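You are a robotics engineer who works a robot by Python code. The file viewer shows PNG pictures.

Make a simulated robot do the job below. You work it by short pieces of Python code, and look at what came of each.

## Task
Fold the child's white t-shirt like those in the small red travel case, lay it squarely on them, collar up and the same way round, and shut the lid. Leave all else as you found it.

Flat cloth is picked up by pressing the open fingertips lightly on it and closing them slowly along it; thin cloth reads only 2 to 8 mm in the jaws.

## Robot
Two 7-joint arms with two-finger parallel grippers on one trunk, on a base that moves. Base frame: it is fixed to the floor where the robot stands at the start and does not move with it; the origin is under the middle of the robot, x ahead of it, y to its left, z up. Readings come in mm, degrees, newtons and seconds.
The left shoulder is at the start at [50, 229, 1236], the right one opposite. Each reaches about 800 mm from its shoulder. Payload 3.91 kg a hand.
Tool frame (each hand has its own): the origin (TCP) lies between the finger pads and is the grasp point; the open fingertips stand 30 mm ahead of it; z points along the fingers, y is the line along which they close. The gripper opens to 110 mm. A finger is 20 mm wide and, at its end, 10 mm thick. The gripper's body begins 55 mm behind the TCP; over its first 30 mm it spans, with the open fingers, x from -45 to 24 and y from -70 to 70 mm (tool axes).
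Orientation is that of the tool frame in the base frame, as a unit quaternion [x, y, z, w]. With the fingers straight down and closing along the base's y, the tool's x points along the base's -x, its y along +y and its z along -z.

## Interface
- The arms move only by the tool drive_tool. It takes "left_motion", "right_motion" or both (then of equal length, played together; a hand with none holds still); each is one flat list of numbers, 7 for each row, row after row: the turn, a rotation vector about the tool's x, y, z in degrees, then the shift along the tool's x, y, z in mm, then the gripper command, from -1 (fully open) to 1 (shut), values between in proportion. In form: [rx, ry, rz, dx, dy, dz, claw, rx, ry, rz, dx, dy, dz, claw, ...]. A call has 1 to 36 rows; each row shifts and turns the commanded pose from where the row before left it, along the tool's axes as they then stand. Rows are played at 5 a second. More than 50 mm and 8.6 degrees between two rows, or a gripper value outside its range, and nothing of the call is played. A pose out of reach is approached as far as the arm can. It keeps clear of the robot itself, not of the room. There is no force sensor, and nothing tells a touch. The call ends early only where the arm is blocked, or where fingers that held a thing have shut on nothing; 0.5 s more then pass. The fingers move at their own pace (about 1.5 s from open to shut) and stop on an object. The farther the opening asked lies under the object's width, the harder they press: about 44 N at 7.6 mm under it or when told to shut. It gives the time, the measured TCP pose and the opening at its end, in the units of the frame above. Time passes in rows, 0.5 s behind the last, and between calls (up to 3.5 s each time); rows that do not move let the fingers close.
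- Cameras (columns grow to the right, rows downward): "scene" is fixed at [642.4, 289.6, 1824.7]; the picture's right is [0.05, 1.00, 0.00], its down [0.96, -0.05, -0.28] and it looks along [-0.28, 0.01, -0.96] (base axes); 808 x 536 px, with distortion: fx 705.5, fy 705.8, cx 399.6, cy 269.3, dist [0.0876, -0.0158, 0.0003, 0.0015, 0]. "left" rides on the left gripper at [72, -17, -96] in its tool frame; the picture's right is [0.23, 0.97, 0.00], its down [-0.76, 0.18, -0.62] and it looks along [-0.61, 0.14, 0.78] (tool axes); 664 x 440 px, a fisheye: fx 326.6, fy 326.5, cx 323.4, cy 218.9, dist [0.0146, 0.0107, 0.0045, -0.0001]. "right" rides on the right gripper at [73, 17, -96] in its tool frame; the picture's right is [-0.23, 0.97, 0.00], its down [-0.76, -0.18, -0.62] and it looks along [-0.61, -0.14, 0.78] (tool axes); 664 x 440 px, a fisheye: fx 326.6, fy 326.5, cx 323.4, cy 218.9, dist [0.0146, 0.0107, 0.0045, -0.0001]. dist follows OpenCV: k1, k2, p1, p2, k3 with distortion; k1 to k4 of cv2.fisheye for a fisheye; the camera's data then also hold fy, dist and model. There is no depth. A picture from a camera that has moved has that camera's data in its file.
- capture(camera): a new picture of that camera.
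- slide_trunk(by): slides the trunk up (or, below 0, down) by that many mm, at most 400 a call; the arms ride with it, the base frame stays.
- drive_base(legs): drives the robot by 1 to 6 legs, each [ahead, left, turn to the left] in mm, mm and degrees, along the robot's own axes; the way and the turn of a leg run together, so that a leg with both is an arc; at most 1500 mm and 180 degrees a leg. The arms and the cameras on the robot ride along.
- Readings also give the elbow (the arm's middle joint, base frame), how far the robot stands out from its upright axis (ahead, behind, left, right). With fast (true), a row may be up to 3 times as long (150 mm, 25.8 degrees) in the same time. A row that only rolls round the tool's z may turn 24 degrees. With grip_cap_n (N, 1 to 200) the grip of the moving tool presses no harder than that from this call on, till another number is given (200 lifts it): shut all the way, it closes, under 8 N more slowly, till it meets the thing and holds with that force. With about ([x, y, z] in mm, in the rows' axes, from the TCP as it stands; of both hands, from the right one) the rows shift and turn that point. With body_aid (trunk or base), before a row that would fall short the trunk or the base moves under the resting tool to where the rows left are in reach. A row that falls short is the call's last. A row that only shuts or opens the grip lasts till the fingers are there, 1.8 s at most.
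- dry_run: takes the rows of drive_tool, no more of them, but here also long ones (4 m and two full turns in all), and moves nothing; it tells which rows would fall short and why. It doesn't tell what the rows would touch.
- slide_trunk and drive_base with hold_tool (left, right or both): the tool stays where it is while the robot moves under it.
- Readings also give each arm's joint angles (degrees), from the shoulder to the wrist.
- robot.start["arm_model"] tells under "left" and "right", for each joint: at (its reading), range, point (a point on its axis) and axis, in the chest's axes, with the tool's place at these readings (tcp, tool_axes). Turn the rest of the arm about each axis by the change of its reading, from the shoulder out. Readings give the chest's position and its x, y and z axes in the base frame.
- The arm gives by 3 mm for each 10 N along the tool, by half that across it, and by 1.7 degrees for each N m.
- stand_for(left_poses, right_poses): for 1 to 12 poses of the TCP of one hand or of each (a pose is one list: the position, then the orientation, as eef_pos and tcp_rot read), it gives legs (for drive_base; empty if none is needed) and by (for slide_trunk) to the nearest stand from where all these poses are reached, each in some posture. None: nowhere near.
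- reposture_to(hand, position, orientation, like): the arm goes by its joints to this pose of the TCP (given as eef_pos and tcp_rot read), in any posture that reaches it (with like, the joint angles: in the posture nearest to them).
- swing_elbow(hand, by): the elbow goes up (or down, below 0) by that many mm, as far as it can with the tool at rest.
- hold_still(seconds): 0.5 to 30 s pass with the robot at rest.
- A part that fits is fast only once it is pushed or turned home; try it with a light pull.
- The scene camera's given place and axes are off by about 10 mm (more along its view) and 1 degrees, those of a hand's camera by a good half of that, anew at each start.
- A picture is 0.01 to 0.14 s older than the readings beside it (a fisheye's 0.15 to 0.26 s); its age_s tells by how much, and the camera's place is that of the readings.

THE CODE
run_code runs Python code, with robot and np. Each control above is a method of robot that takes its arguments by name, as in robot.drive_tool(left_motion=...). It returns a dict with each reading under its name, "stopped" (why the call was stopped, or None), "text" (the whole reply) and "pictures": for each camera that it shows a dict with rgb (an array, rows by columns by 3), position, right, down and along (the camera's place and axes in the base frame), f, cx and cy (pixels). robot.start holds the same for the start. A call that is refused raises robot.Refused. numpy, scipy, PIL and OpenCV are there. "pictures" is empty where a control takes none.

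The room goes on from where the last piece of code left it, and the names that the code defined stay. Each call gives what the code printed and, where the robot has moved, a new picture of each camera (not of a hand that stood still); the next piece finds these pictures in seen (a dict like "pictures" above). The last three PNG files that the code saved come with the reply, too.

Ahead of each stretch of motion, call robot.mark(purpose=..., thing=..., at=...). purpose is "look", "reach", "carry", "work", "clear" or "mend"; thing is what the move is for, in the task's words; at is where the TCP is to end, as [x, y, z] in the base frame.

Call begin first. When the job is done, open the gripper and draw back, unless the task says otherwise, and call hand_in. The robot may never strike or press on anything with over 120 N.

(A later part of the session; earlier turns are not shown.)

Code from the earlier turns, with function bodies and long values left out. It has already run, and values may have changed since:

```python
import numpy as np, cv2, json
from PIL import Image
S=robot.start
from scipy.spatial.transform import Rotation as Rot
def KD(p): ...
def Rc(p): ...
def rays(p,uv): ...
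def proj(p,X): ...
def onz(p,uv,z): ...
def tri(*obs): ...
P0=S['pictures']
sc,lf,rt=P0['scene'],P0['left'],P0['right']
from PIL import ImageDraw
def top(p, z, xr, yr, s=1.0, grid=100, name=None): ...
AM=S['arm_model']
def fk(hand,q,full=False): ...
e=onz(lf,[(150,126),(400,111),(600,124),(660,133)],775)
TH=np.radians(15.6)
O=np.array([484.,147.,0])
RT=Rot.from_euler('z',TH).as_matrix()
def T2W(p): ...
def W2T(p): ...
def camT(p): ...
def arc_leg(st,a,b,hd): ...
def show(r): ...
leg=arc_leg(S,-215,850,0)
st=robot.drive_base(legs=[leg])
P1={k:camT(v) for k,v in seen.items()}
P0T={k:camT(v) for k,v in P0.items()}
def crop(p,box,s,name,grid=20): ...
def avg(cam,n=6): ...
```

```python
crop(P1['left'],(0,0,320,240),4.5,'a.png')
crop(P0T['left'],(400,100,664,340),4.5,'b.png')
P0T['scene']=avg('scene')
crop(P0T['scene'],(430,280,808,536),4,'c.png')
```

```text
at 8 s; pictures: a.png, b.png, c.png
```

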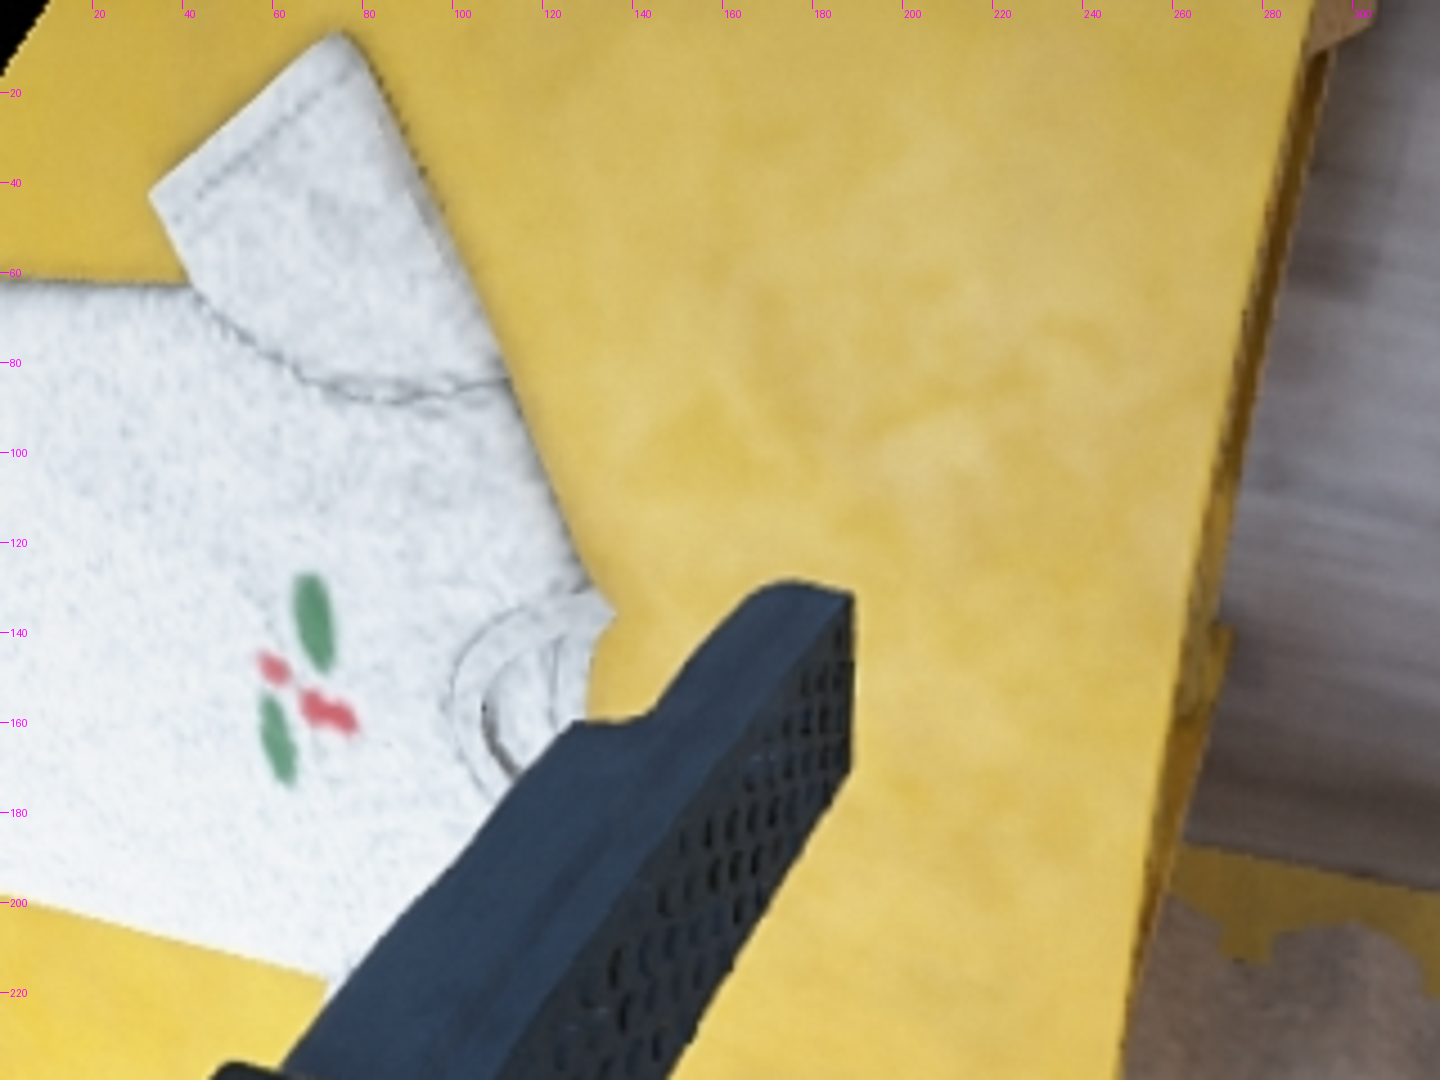

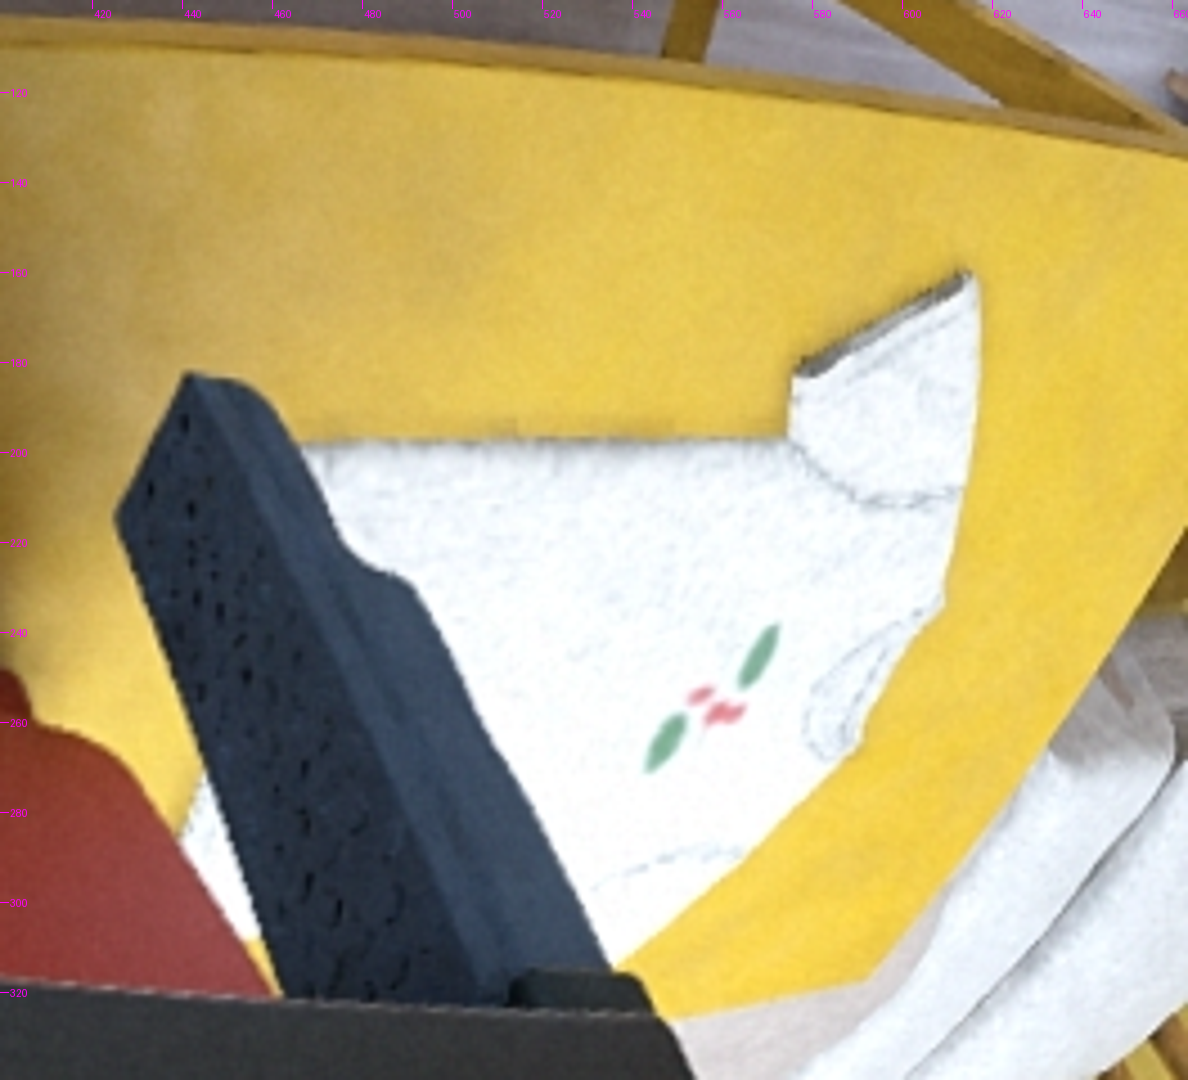

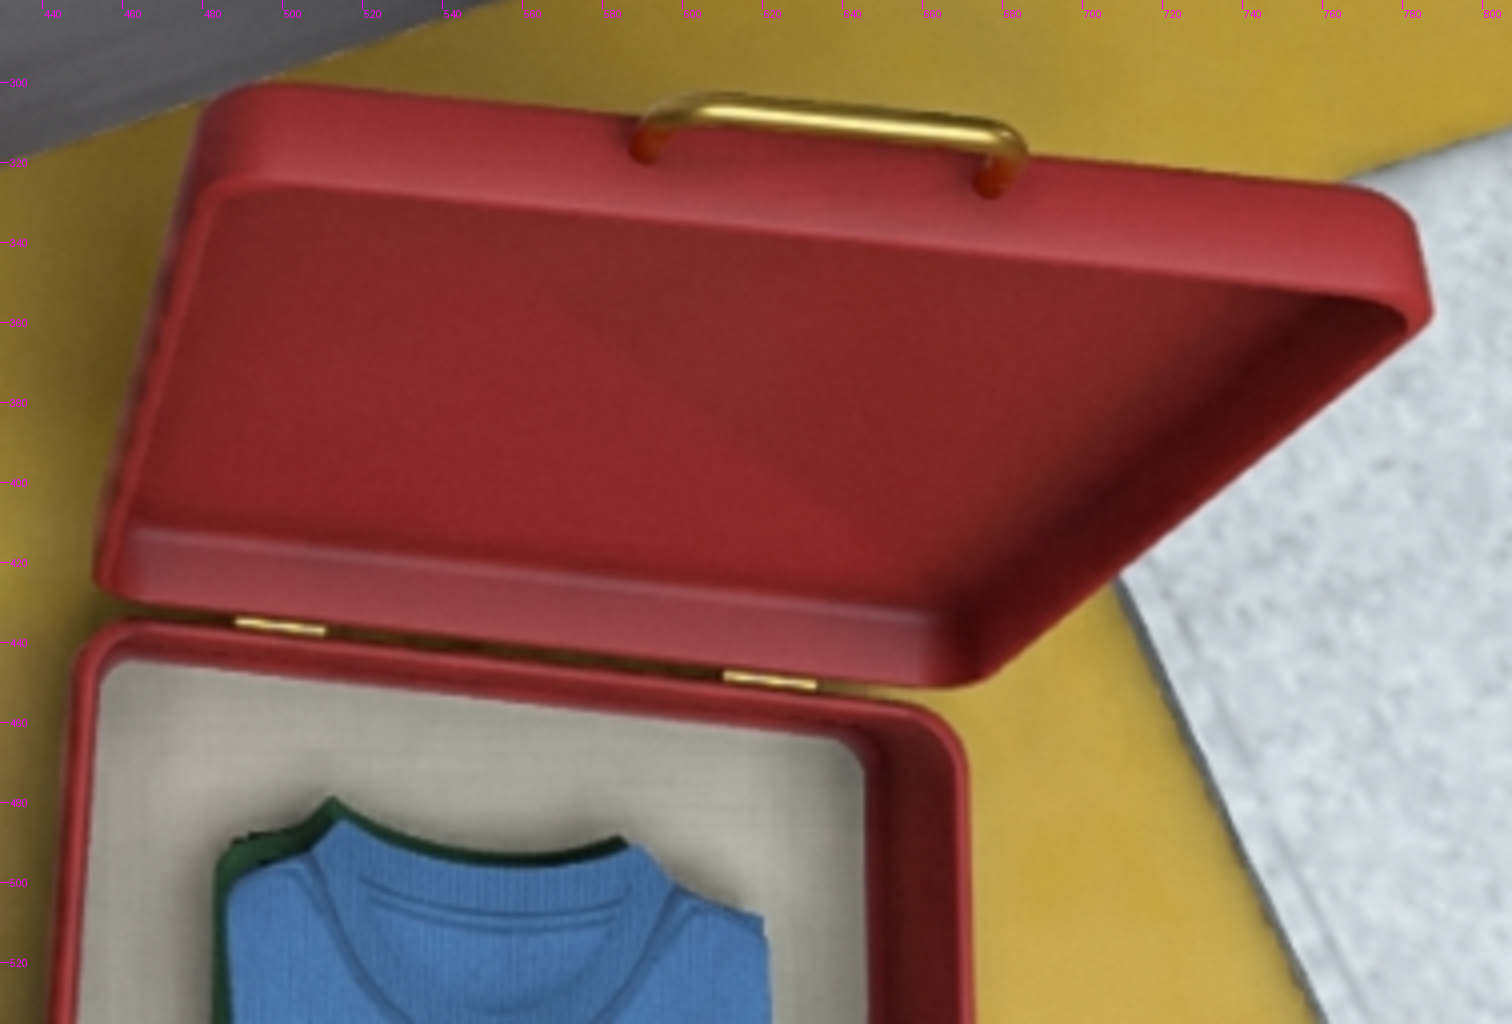

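```python
from scipy.optimize import least_squares
def toolT(r,h): return W2T(r[h+'_eef_pos']),RT.T@Rot.from_quat(r[h+'_tcp_rot']).as_matrix()
def intool(p,r,h):
    t,R=toolT(r,h);q=dict(p);q['position']=(p['position']-t)@R
    for k in('right','down','along'):q[k]=np.array(p[k])@R
    return q
CT={h:intool(P1[h],st,h) for h in('left','right')}
for h in CT:
    print(h,CT[h]['position'].round(1),proj(CT[h],[[10,-55,30],[-10,-55,30],[10,55,30],[-10,55,30]]).round(1).tolist())
crop(P1['right'],(150,100,500,240),4.4,'a.png',10)
crop(P1['left'],(150,100,500,240),4.4,'b.png',10)
crop(P0T['right'],(360,0,664,260),4.4,'c.png',10)
```

```text
left [ 73.3 -16.6 -97.1] [[204.6, 132.0], [203.2, 170.7], [440.6, 180.5], [424.5, 213.0]]
right [ 73.   17.3 -95.8] [[205.3, 181.3], [221.7, 213.9], [442.9, 132.2], [444.4, 171.2]]
at 8 s; pictures: a.png, b.png, c.png
```

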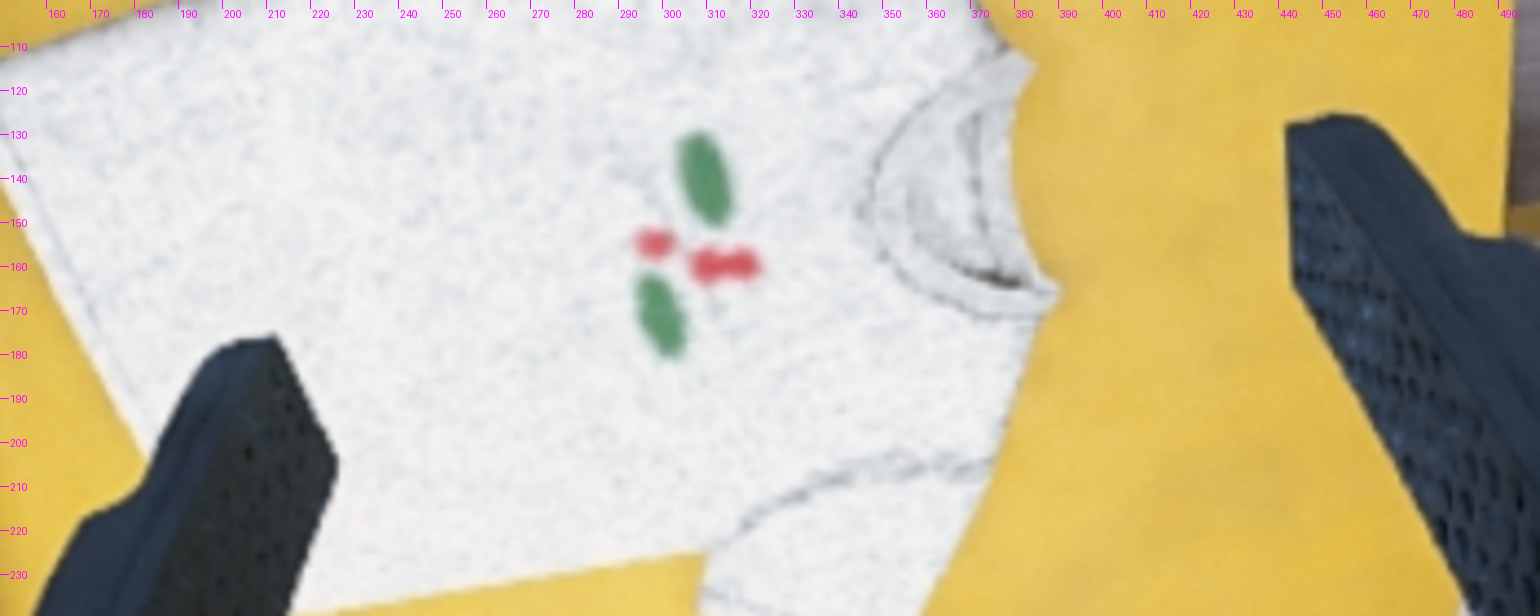

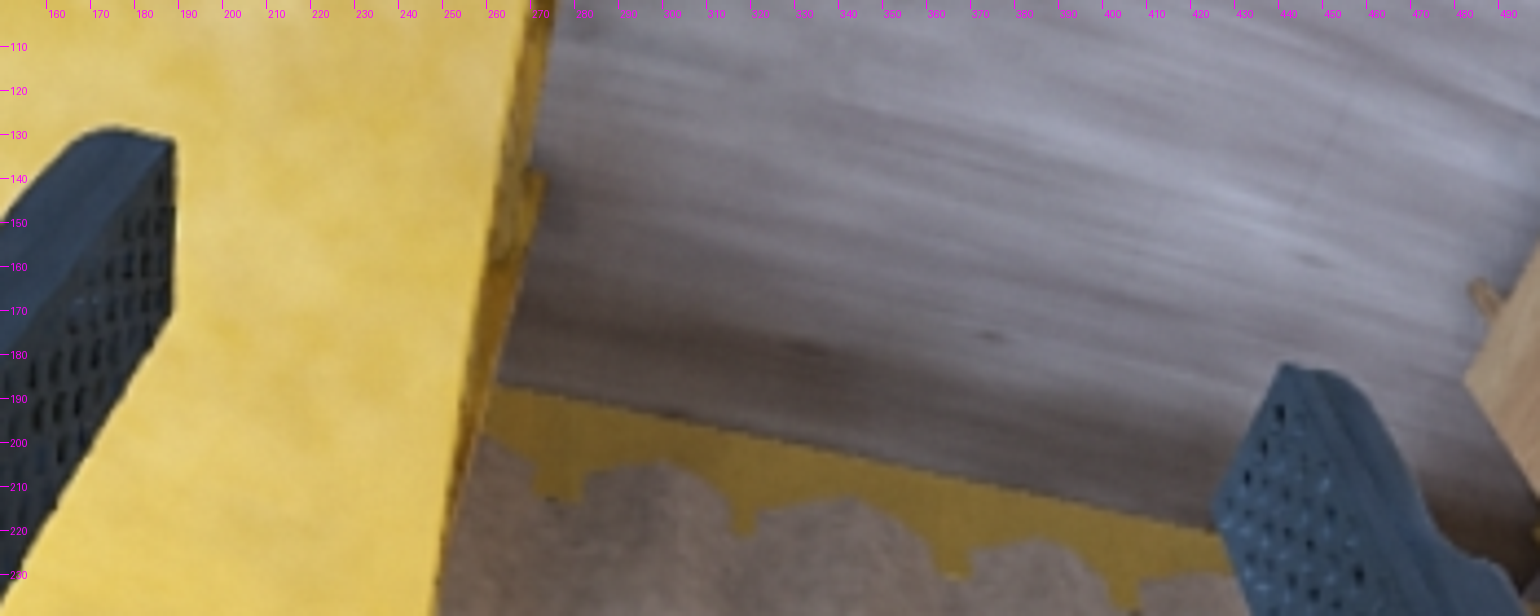

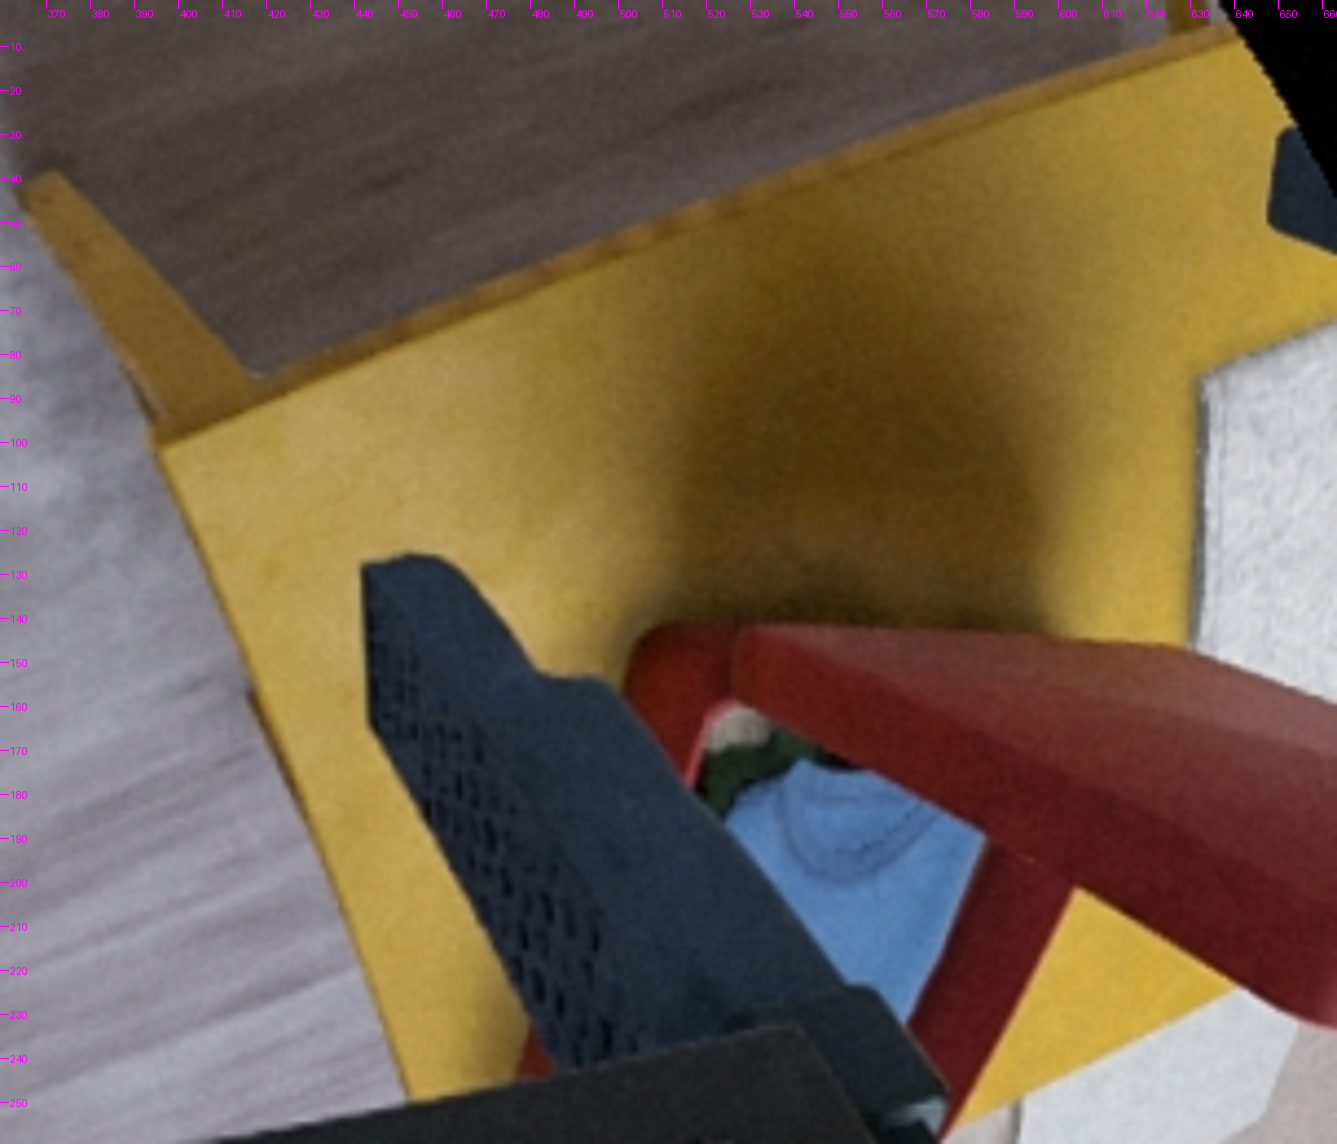

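```python
VIEWS={'S':('scene',P0T['scene']),'L0':('left',P0T['left']),'R0':('right',P0T['right']),'L1':('left',P1['left']),'R1':('right',P1['right'])}
OBS={
'slv_o':{'R1':(295.6,12.8),'L1':(75.1,6.2),'L0':(615.5,160.6)},
'slv_i':{'R1':(249.8,60.1),'L1':(32.4,42.8),'L0':(575.9,183.3)},
'pit':{'R1':(263.7,76.4),'L1':(41.7,63.3),'L0':(574.8,196.8)},
'sh_n':{'R1':(354.2,72.6),'L1':(112.8,83.5),'L0':(613.7,207.9)},
'col_n':{'R1':(385.3,114.2),'L1':(137.1,135.9),'L0':(609.5,233.5)},
'col_f':{'R1':(390.6,165.9),'L0':(590.6,266.2)},
'leaf_n':{'R1':(309.8,140.1),'L1':(69.3,137.7),'L0':(568.2,245.3)},
'leaf_f':{'R1':(299.8,171.2),'L1':(61.3,163.9),'L0':(547.3,264.6)},
'ber1':{'R1':(298.4,154.8),'L1':(60.4,147.9),'L0':(555.3,253.9)},
'ber2':{'R1':(314.2,159.8),'L1':(72.4,157.7),'L0':(560.4,257.9)},
'sh_f':{'R1':(374.8,205.3),'L0':(565.1,289.7)},
'hem_n':{'R1':(139.8,117.3),'R0':(632.5,85.5)},
'tcorner':{'S':(298.5,367.5),'L0':(150,126),'R0':(396,102)},
'bluecol_r':{'S':(514.8,483.8),'R0':(541.5,172)},
}
FING={'left':[(189,131.7),(188.6,170.5),(441.5,182),(425,213.5)],'right':[(211.8,175.5),(226.3,205),(441.6,127.8),(443.3,165)]}
def corr(p,d):
    q=dict(p);R=Rc(p);q['position']=np.array(p['position'])+d[3:6]@R
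    R2=Rot.from_rotvec(np.radians(d[:3])).as_matrix()@R
    q['right'],q['down'],q['along']=R2;return q
CAMS=['scene','left','right']
def ba(verbose=True,flat=('leaf_n','leaf_f','ber1','ber2')):
    names=list(OBS);vs=[v for v in VIEWS if v!='S']
    X0=np.array([tri(*[(VIEWS[v][1],uv) for v,uv in OBS[n].items()])[0] for n in names])
    def unpack(x):
        D={c:x[6*i:6*i+6] for i,c in enumerate(CAMS)};k=18
        E={v:x[k+6*i:k+6*i+6] for i,v in enumerate(vs)};E['S']=np.zeros(6);k+=6*len(vs)
        return D,E,x[k:k+3],x[k+3:].reshape(-1,3)
    def res(x):
        D,E,fg,X=unpack(x);r=[]
        C={v:corr(VIEWS[v][1],D[VIEWS[v][0]]+E[v]) for v in VIEWS}
        for i,n in enumerate(names):
            for v,uv in OBS[n].items(): r+=list((proj(C[v],X[i])[0]-uv)/0.8)
        for h in FING:
            w,y,z=10+fg[0],55+fg[1],30+fg[2]
            r+=list(((proj(corr(CT[h],D[h]),[[w,-y,z],[-w,-y,z],[w,y,z],[-w,y,z]])-FING[h])/0.8).ravel())
        r+=list(fg/[1,.7,.7])
        r+=list(D['scene']/[.7,.7,.7,7,7,12])
        for h in('left','right'):r+=list(D[h]/[.5,.5,.5,4,4,6])
        for v in vs:r+=list(E[v]/[.25,.25,.25,2,2,2])
        z=[X[names.index(n),2] for n in flat];r+=list((np.array(z)-np.mean(z))/1.)
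        return np.array(r)
    s=least_squares(res,np.r_[np.zeros(18+6*len(vs)+3),X0.ravel()],loss='soft_l1',f_scale=2)
    D,E,fg,X=unpack(s.x)
    cov=np.linalg.inv(s.jac.T@s.jac);sd=np.sqrt(np.diag(cov))[-X.size:].reshape(-1,3)
    if verbose:
        print('cost',s.cost,'fg',fg.round(2))
        for c in D:print(c,D[c].round(2))
        for v in vs:print(v,E[v].round(2))
        for i,n in enumerate(names):print(n,X[i].round(1),sd[i].round(1))
    return D,E,dict(zip(names,X))
DC,EC,PT=ba()
```

```text
cost 13.965085604146726 fg [-0.54  0.21 -0.01]
scene [ 0.27 -0.18 -0.23  0.48  1.76  1.29]
left [-0.53 -0.13 -0.23  2.73 -0.08  9.44]
right [ 0.96 -0.22 -0.16 -1.97  1.39 -5.65]
L0 [-0.15 -0.    0.27 -0.14 -0.87 -0.06]
R0 [ 0.13 -0.03 -0.09  0.24  0.81  0.12]
L1 [-0.09  0.01 -0.09 -0.71 -0.72  0.48]
R1 [ 0.07 -0.07 -0.28  0.95  0.39 -0.98]
slv_o [ 75.6 875.5 777.8] [3.6 2.9 4. ]
slv_i [132.3 782.1 780.5] [3.6 3.1 3.9]
pit [167.2 796.8 778.2] [3.7 3.1 4. ]
sh_n [196.2 945.8 776.6] [3.8 2.9 4.3]
col_n [282.6 987.6 774.7] [4.2 3.  4.6]
col_f [391.4 984.  777.9] [5.3 3.7 5.9]
leaf_n [301.6 844.2 782.5] [4.  3.1 4.2]
leaf_f [362.2 809.4 782.3] [4.4 3.3 4.3]
ber1 [326.5 816.2 782.4] [4.2 3.2 4.2]
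ber2 [343.6 842.3 782.3] [4.3 3.2 4.2]
sh_f [482.1 941.1 776. ] [5.9 3.8 6.1]
hem_n [167.4 536.3 776.5] [4.1 5.5 5.5]
tcorner [  4.5   1.3 767.9] [4.3 4.3 8.4]
bluecol_r [257.2 240.1 810.4] [6.5 4.6 9.3]
at 8 s; pictures: none, as the robot has not moved
```

```python
def V(n): return corr(VIEWS[n][1],DC[VIEWS[n][0]]+EC[n])
def sheet(ims,name,cols=2):
    w=max(i.width for i in ims);h=max(i.height for i in ims);rows=(len(ims)+cols-1)//cols
    I=Image.new('RGB',(w*cols,h*rows))
    for k,i in enumerate(ims):I.paste(i,((k%cols)*w,(k//cols)*h))
    I.save(name)
sheet([top(V(n),855,(100,650),(0,550),1.3,50) for n in('S','R1','R0','L0')],'a.png')
sheet([top(V(n),812,(100,650),(0,550),1.3,50) for n in('S','R1','R0','L0')],'b.png')
top(V('R1'),778,(30,630),(480,1050),2,50,'c.png')
```

```text
at 8 s; pictures: a.png, b.png, c.png
```

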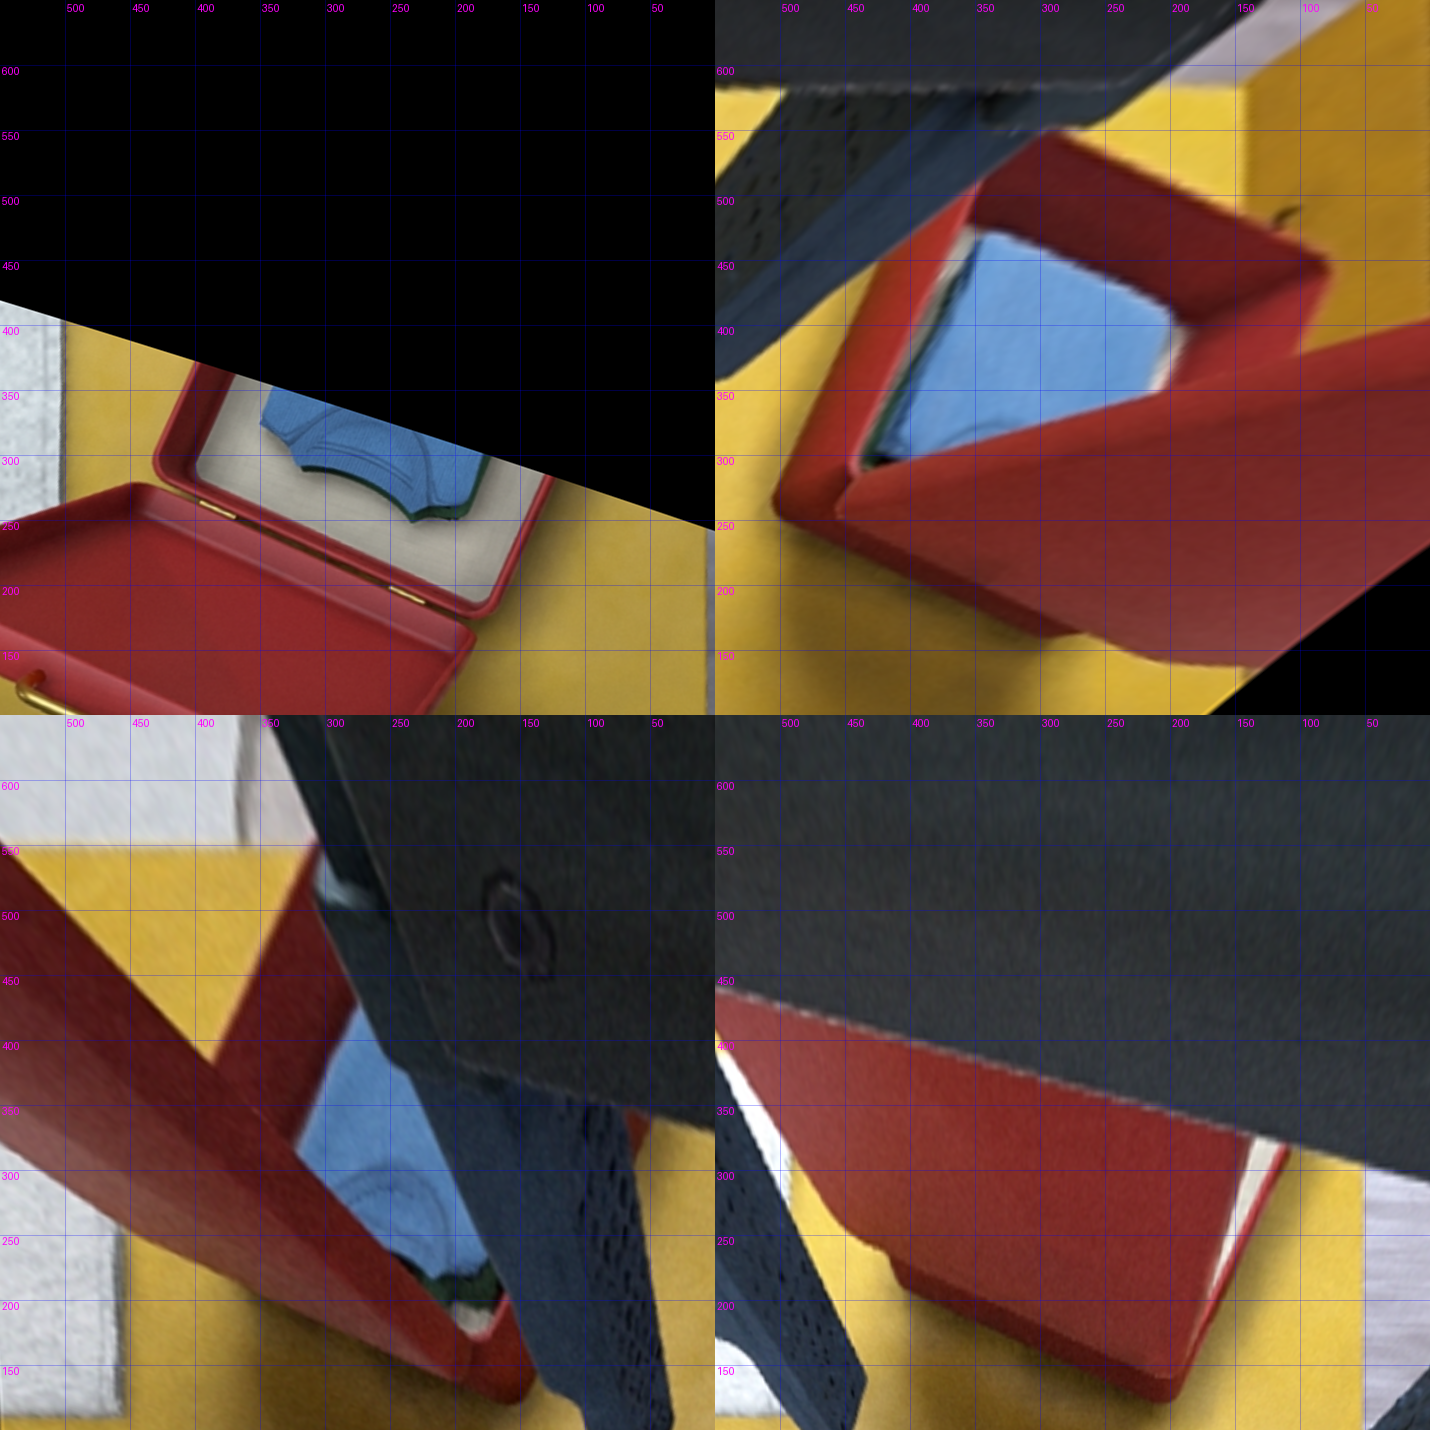

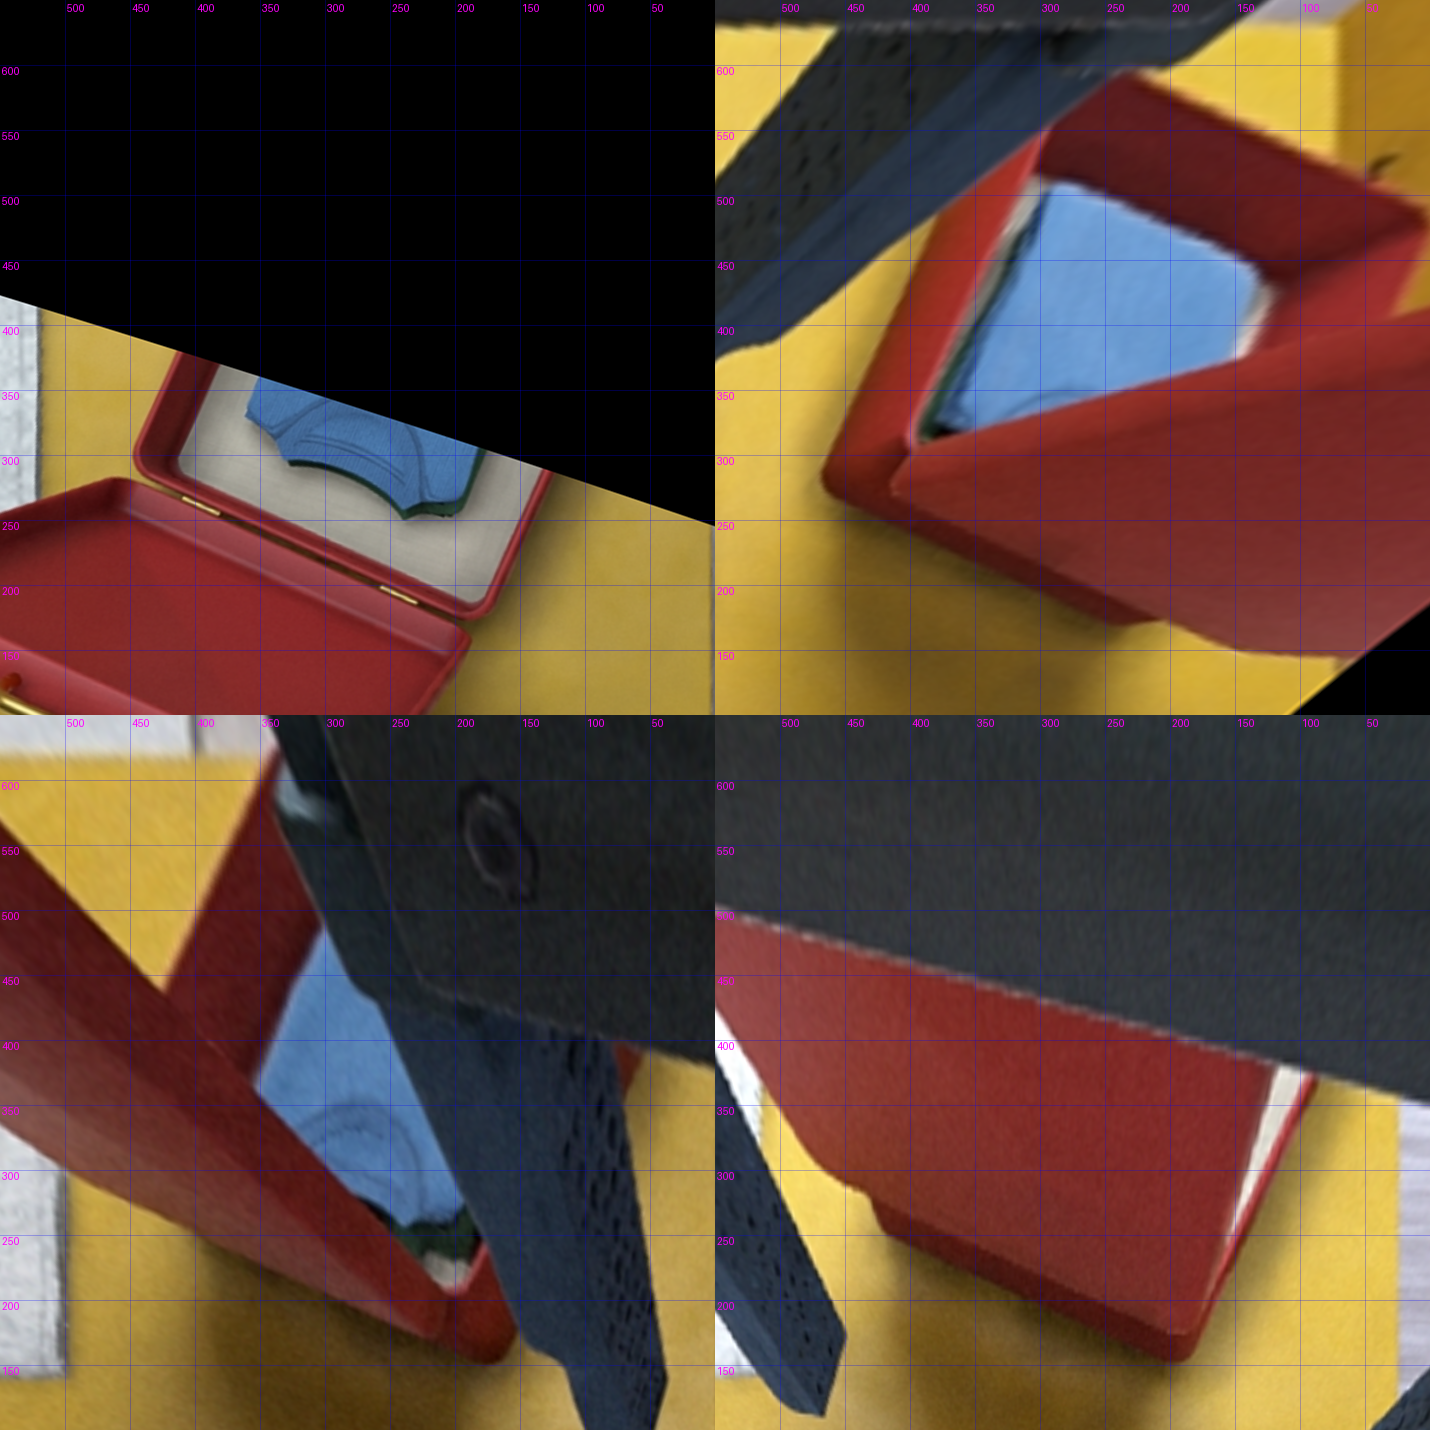

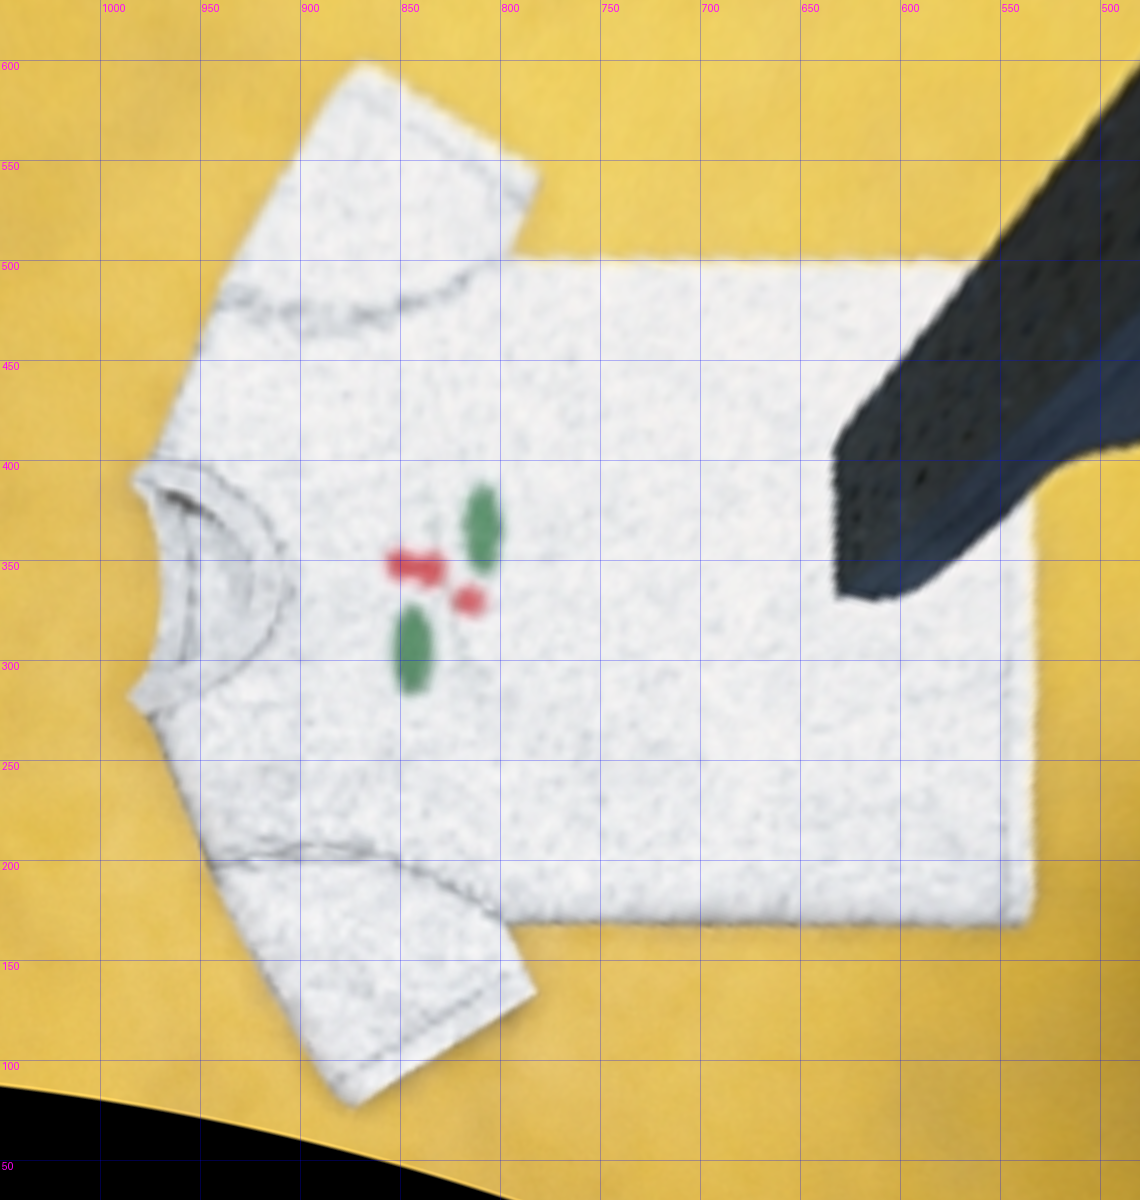

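```python
from scipy.spatial.transform import Slerp
from scipy.interpolate import PchipInterpolator
def ori(yaw,ta=0,tb=0):
    """tool pointing down, tool x along heading yaw (table frame); then leaned so that the fingers point toward +a by ta, toward +b by tb"""
    x=np.array([np.cos(np.radians(yaw)),np.sin(np.radians(yaw)),0]);z=np.array([0,0,-1.]);R=np.c_[x,np.cross(z,x),z]
    return Rot.from_euler('y',-ta,degrees=True).as_matrix()@Rot.from_euler('x',tb,degrees=True).as_matrix()@R
def claw(w): return float(np.clip(1-2*w/110,-1,1))
CMD={h:[*toolT(st,h),110.] for h in('left','right')}
def ang(A,B): return np.degrees(Rot.from_matrix(A.T@B).magnitude())
def path(start,wps,n,ease=True):
    """wps: list of (p,R,w); smooth through all, n rows"""
    P=[start]+list(wps)
    d=[max(np.linalg.norm(np.array(P[i+1][0])-P[i][0]),ang(P[i][1],P[i+1][1])*4,1) for i in range(len(wps))]
    return tpath(start,wps,np.cumsum(d)/sum(d),n,ease)
def tpath(start,wps,ts,n,ease=True):
    P=[start]+list(wps);s=np.r_[0,ts];s=s/s[-1]
    u=np.arange(1,n+1)/n
    if ease: u=u-0.6*np.sin(2*np.pi*u)/(2*np.pi)
    u=np.clip(u,0,1)
    pos=PchipInterpolator(s,np.array([p[0] for p in P],float))(u)
    Rs=Slerp(s,Rot.from_matrix([p[1] for p in P]))(u).as_matrix()
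    w=np.interp(u,s,[p[2] for p in P])
    return [[pos[i],Rs[i],w[i]] for i in range(n)]
def rows(start,poses):
    out=[];p,R=start[0],start[1]
    for q,Q,w in poses:
        out+=list(np.degrees(Rot.from_matrix(R.T@Q).as_rotvec()))+list(R.T@(np.array(q)-p))+[claw(w)];p,R=np.array(q,float),Q
    return [round(float(v),4) for v in out]
def mk(L=None,R=None):
    kw={}
    if L:kw['left_motion']=rows(CMD['left'],L)
    if R:kw['right_motion']=rows(CMD['right'],R)
    return kw
def dry(L=None,R=None):
    r=robot.dry_run(**mk(L,R));print(r['text']);return r
def go(L=None,R=None,**k):
    global st
    st=robot.drive_tool(**mk(L,R),**k)
    for h,P in(('left',L),('right',R)):
        if P:
            CMD[h]=[np.array(P[-1][0],float),P[-1][1],P[-1][2]]
            t,Rm=toolT(st,h);print(h,'err',(t-CMD[h][0]).round(1),round(ang(Rm,CMD[h][1]),1))
    show(st);return st
def sync(hs=('left','right')):
    for h in hs: CMD[h]=[*toolT(st,h),CMD[h][2]]
Lp=path(CMD['left'],[([235,1020,1050],ori(90),70)],14)
Rp=path(CMD['right'],[([290,640,1130],ori(90,0,-12),70)],14)
r=dry(Lp,Rp);print({k:v for k,v in r.items() if k not in('text','pictures')})
```

```text
every row is in reach
{'stopped': None, 'every row is in reach': ''}
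at 8 s; pictures: scene
```

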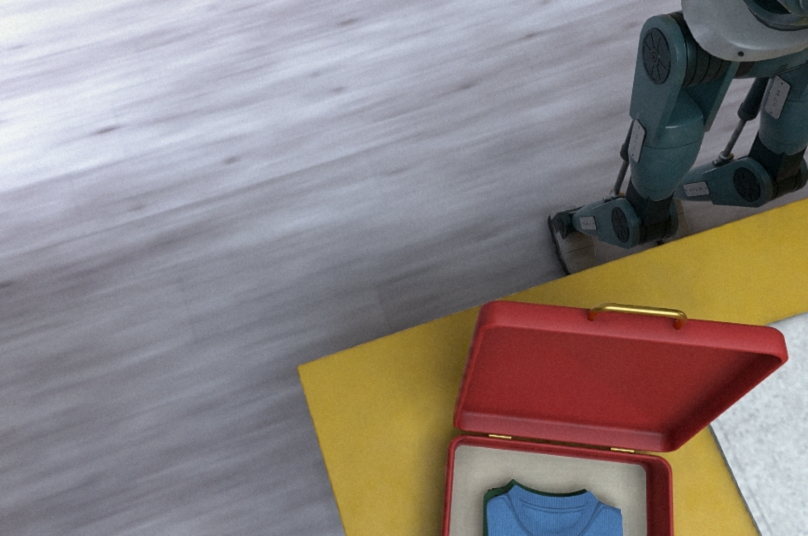

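```python
CASE=dict(H=np.array([222.,298,855]),yaw=-23.0,W=292,L=305,h=85,lid=105,ld=38)
def cframe(C=None):
    C=C or CASE;y=np.radians(C['yaw']);return np.array([np.cos(y),np.sin(y),0]),np.array([-np.sin(y),np.cos(y),0]),np.array([0,0,1.])
def C2T(p):
    c,d,z=cframe();p=np.array(p,float);return CASE['H']*[1,1,0]+p[...,0:1]*c+p[...,1:2]*d+p[...,2:3]*z
def T2C(p):
    c,d,z=cframe();q=np.array(p,float)-CASE['H']*[1,1,0];return np.stack([q@c,q@d,q@z],-1)
def boxes(lid=None):
    C=CASE;c,d,z=cframe();t=np.radians(C['lid'] if lid is None else lid)
    e=np.cos(t)*c+np.sin(t)*z;n=-np.sin(t)*c+np.cos(t)*z
    return [(C['H']+c*4,np.array([c,d,-z]),[0,-C['W']/2,0],[C['L'],C['W']/2,C['h']]),(C['H']+e*4,np.array([e,d,n]),[0,-C['W']/2,0],[C['L'],C['W']/2,C['ld']])]
def drawline(d,p,A,B,s,col,off=(0,0)):
    uv=proj(p,np.linspace(A,B,20));uv=(uv-off+.5)*s
    for i in range(19):
        if np.abs(uv[i:i+2]).max()<5000:d.line([tuple(uv[i]),tuple(uv[i+1])],fill=col)
def overlay(p,s=1.5,lid=None):
    I=Image.fromarray(p['rgb']).resize((int(p['rgb'].shape[1]*s),int(p['rgb'].shape[0]*s)),Image.BICUBIC);d=ImageDraw.Draw(I)
    for o,A,lo,hi in boxes(lid):
        cs=[np.array([(lo,hi)[i][0],(lo,hi)[j][1],(lo,hi)[k][2]]) for i in(0,1) for j in(0,1) for k in(0,1)]
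        for i in range(8):
            for j in range(i):
                if bin(i^j).count('1')==1:drawline(d,p,o+cs[i]@A,o+cs[j]@A,s,(0,255,255))
    return I
def boxdist(P,lid=None,which=(0,1)):
    P=np.atleast_2d(P);D=[]
    for k,(o,A,lo,hi) in enumerate(boxes(lid)):
        if k not in which: continue
        q=(P-o)@A.T;D.append(np.linalg.norm(np.maximum(np.maximum(lo-q,q-hi),0),axis=1))
    return np.min(D,0)
overlay(V('S')).save('a.png');sheet([overlay(V(n),1.2) for n in('R1','R0','L0')],'b.png')
```

```text
at 8 s; pictures: a.png, b.png
```

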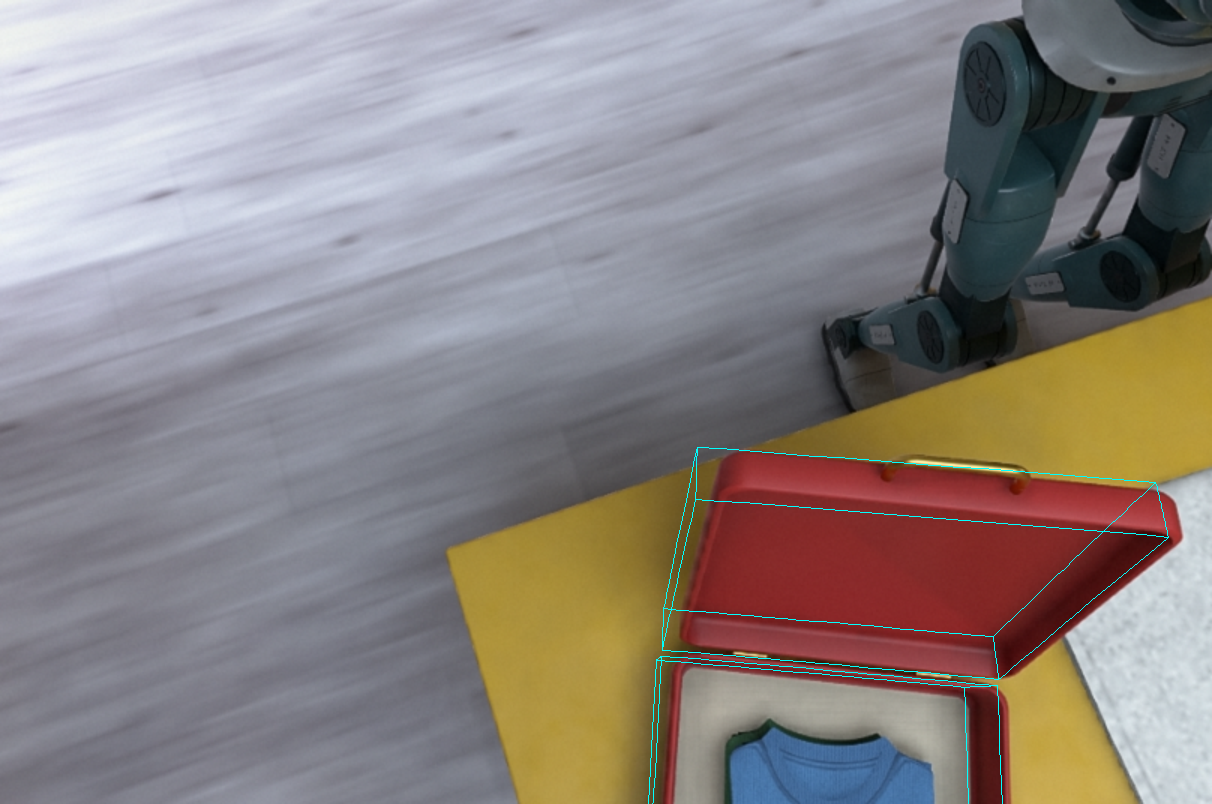

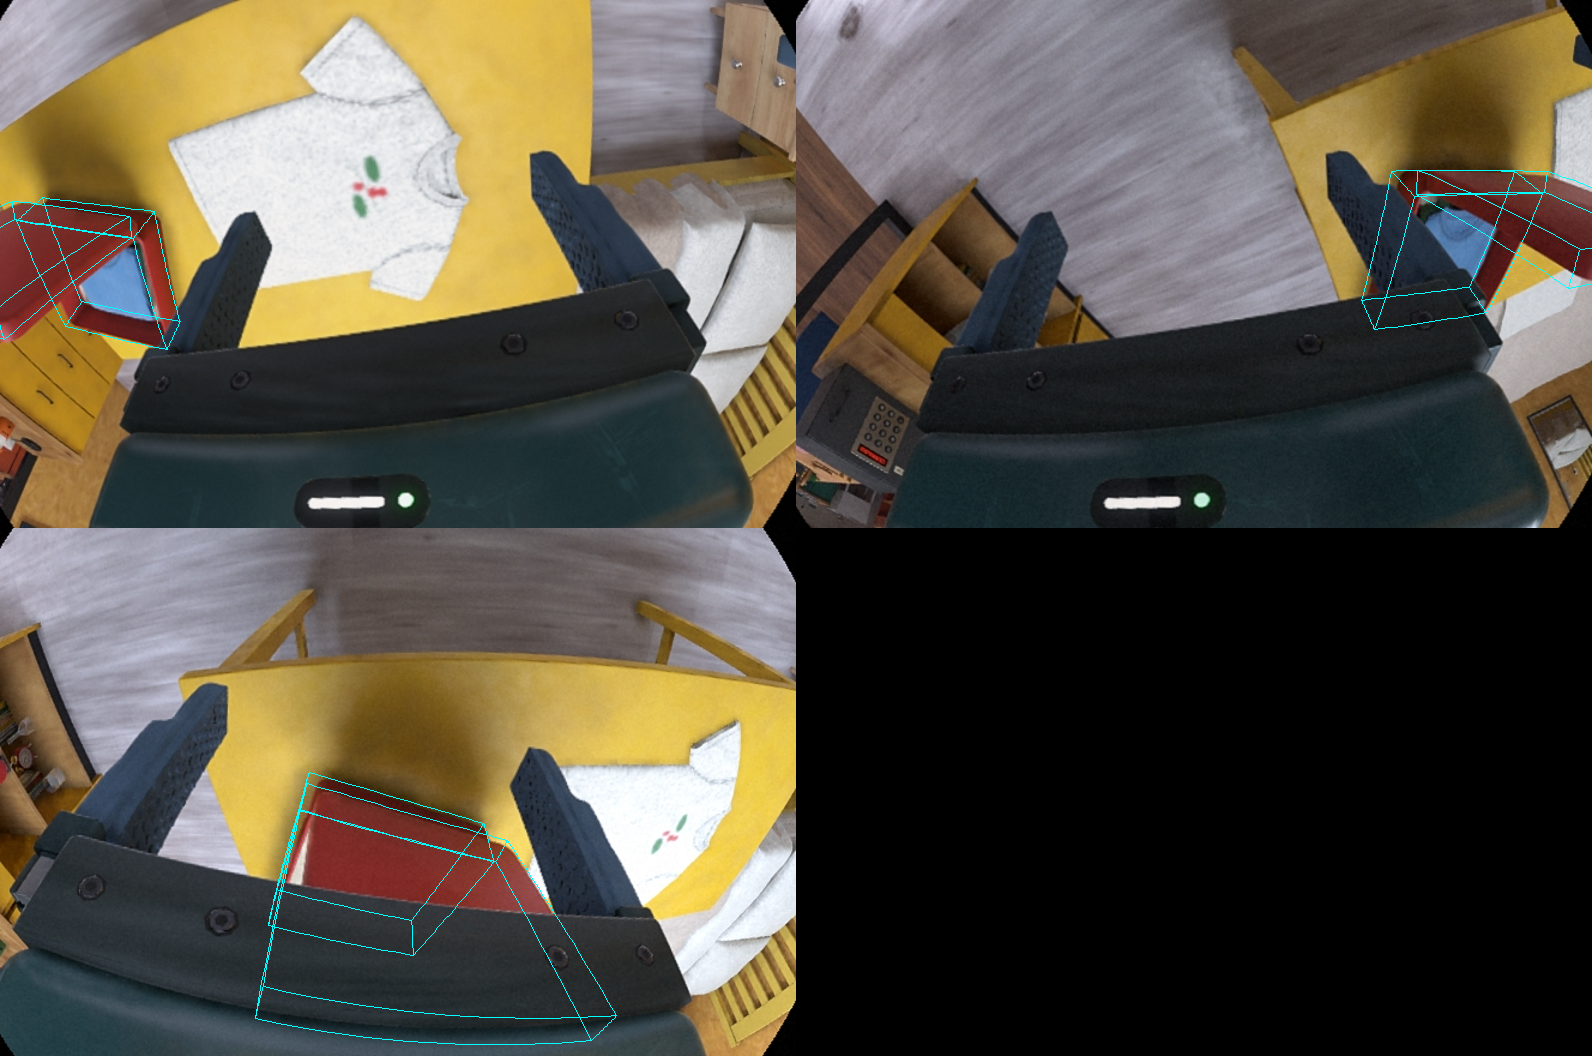

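```python
CASE.update(H=np.array([225.,307,855]),W=286,lid=104.5)
Lp=path(CMD['left'],[([225,1010,980],ori(90),70)],13)
Rp=path(CMD['right'],[([280,615,1070],ori(90,0,-10),70)],13)
robot.mark(purpose='reach',thing="child's white t-shirt",at=T2W([241,945,800]).round().tolist())
go(Lp,Rp)
def armclear(r,h):
    ch=W2T(r['chest position']);A=RT.T@np.array(r['chest axes']).T
    T,R,pts,_=fk(h,r[h+'_joint angles'],True);P=pts@A.T+ch;T=A@T+ch
    return [boxdist(np.linspace(a,b,15)).min().round() for a,b in((P[1],P[3]),(P[3],P[5]),(P[5],T))]
print(armclear(st,'right'))
```

```text
Traceback (most recent call last):
  File "code13", line 6, in <module>
    go(Lp,Rp)
    ~~^^^^^^^
  File "code11", line 39, in go
    st=robot.drive_tool(**mk(L,R),**k)
Refused: row 5 steps farther than a row can; nothing moved
at 8 s; pictures: scene
```

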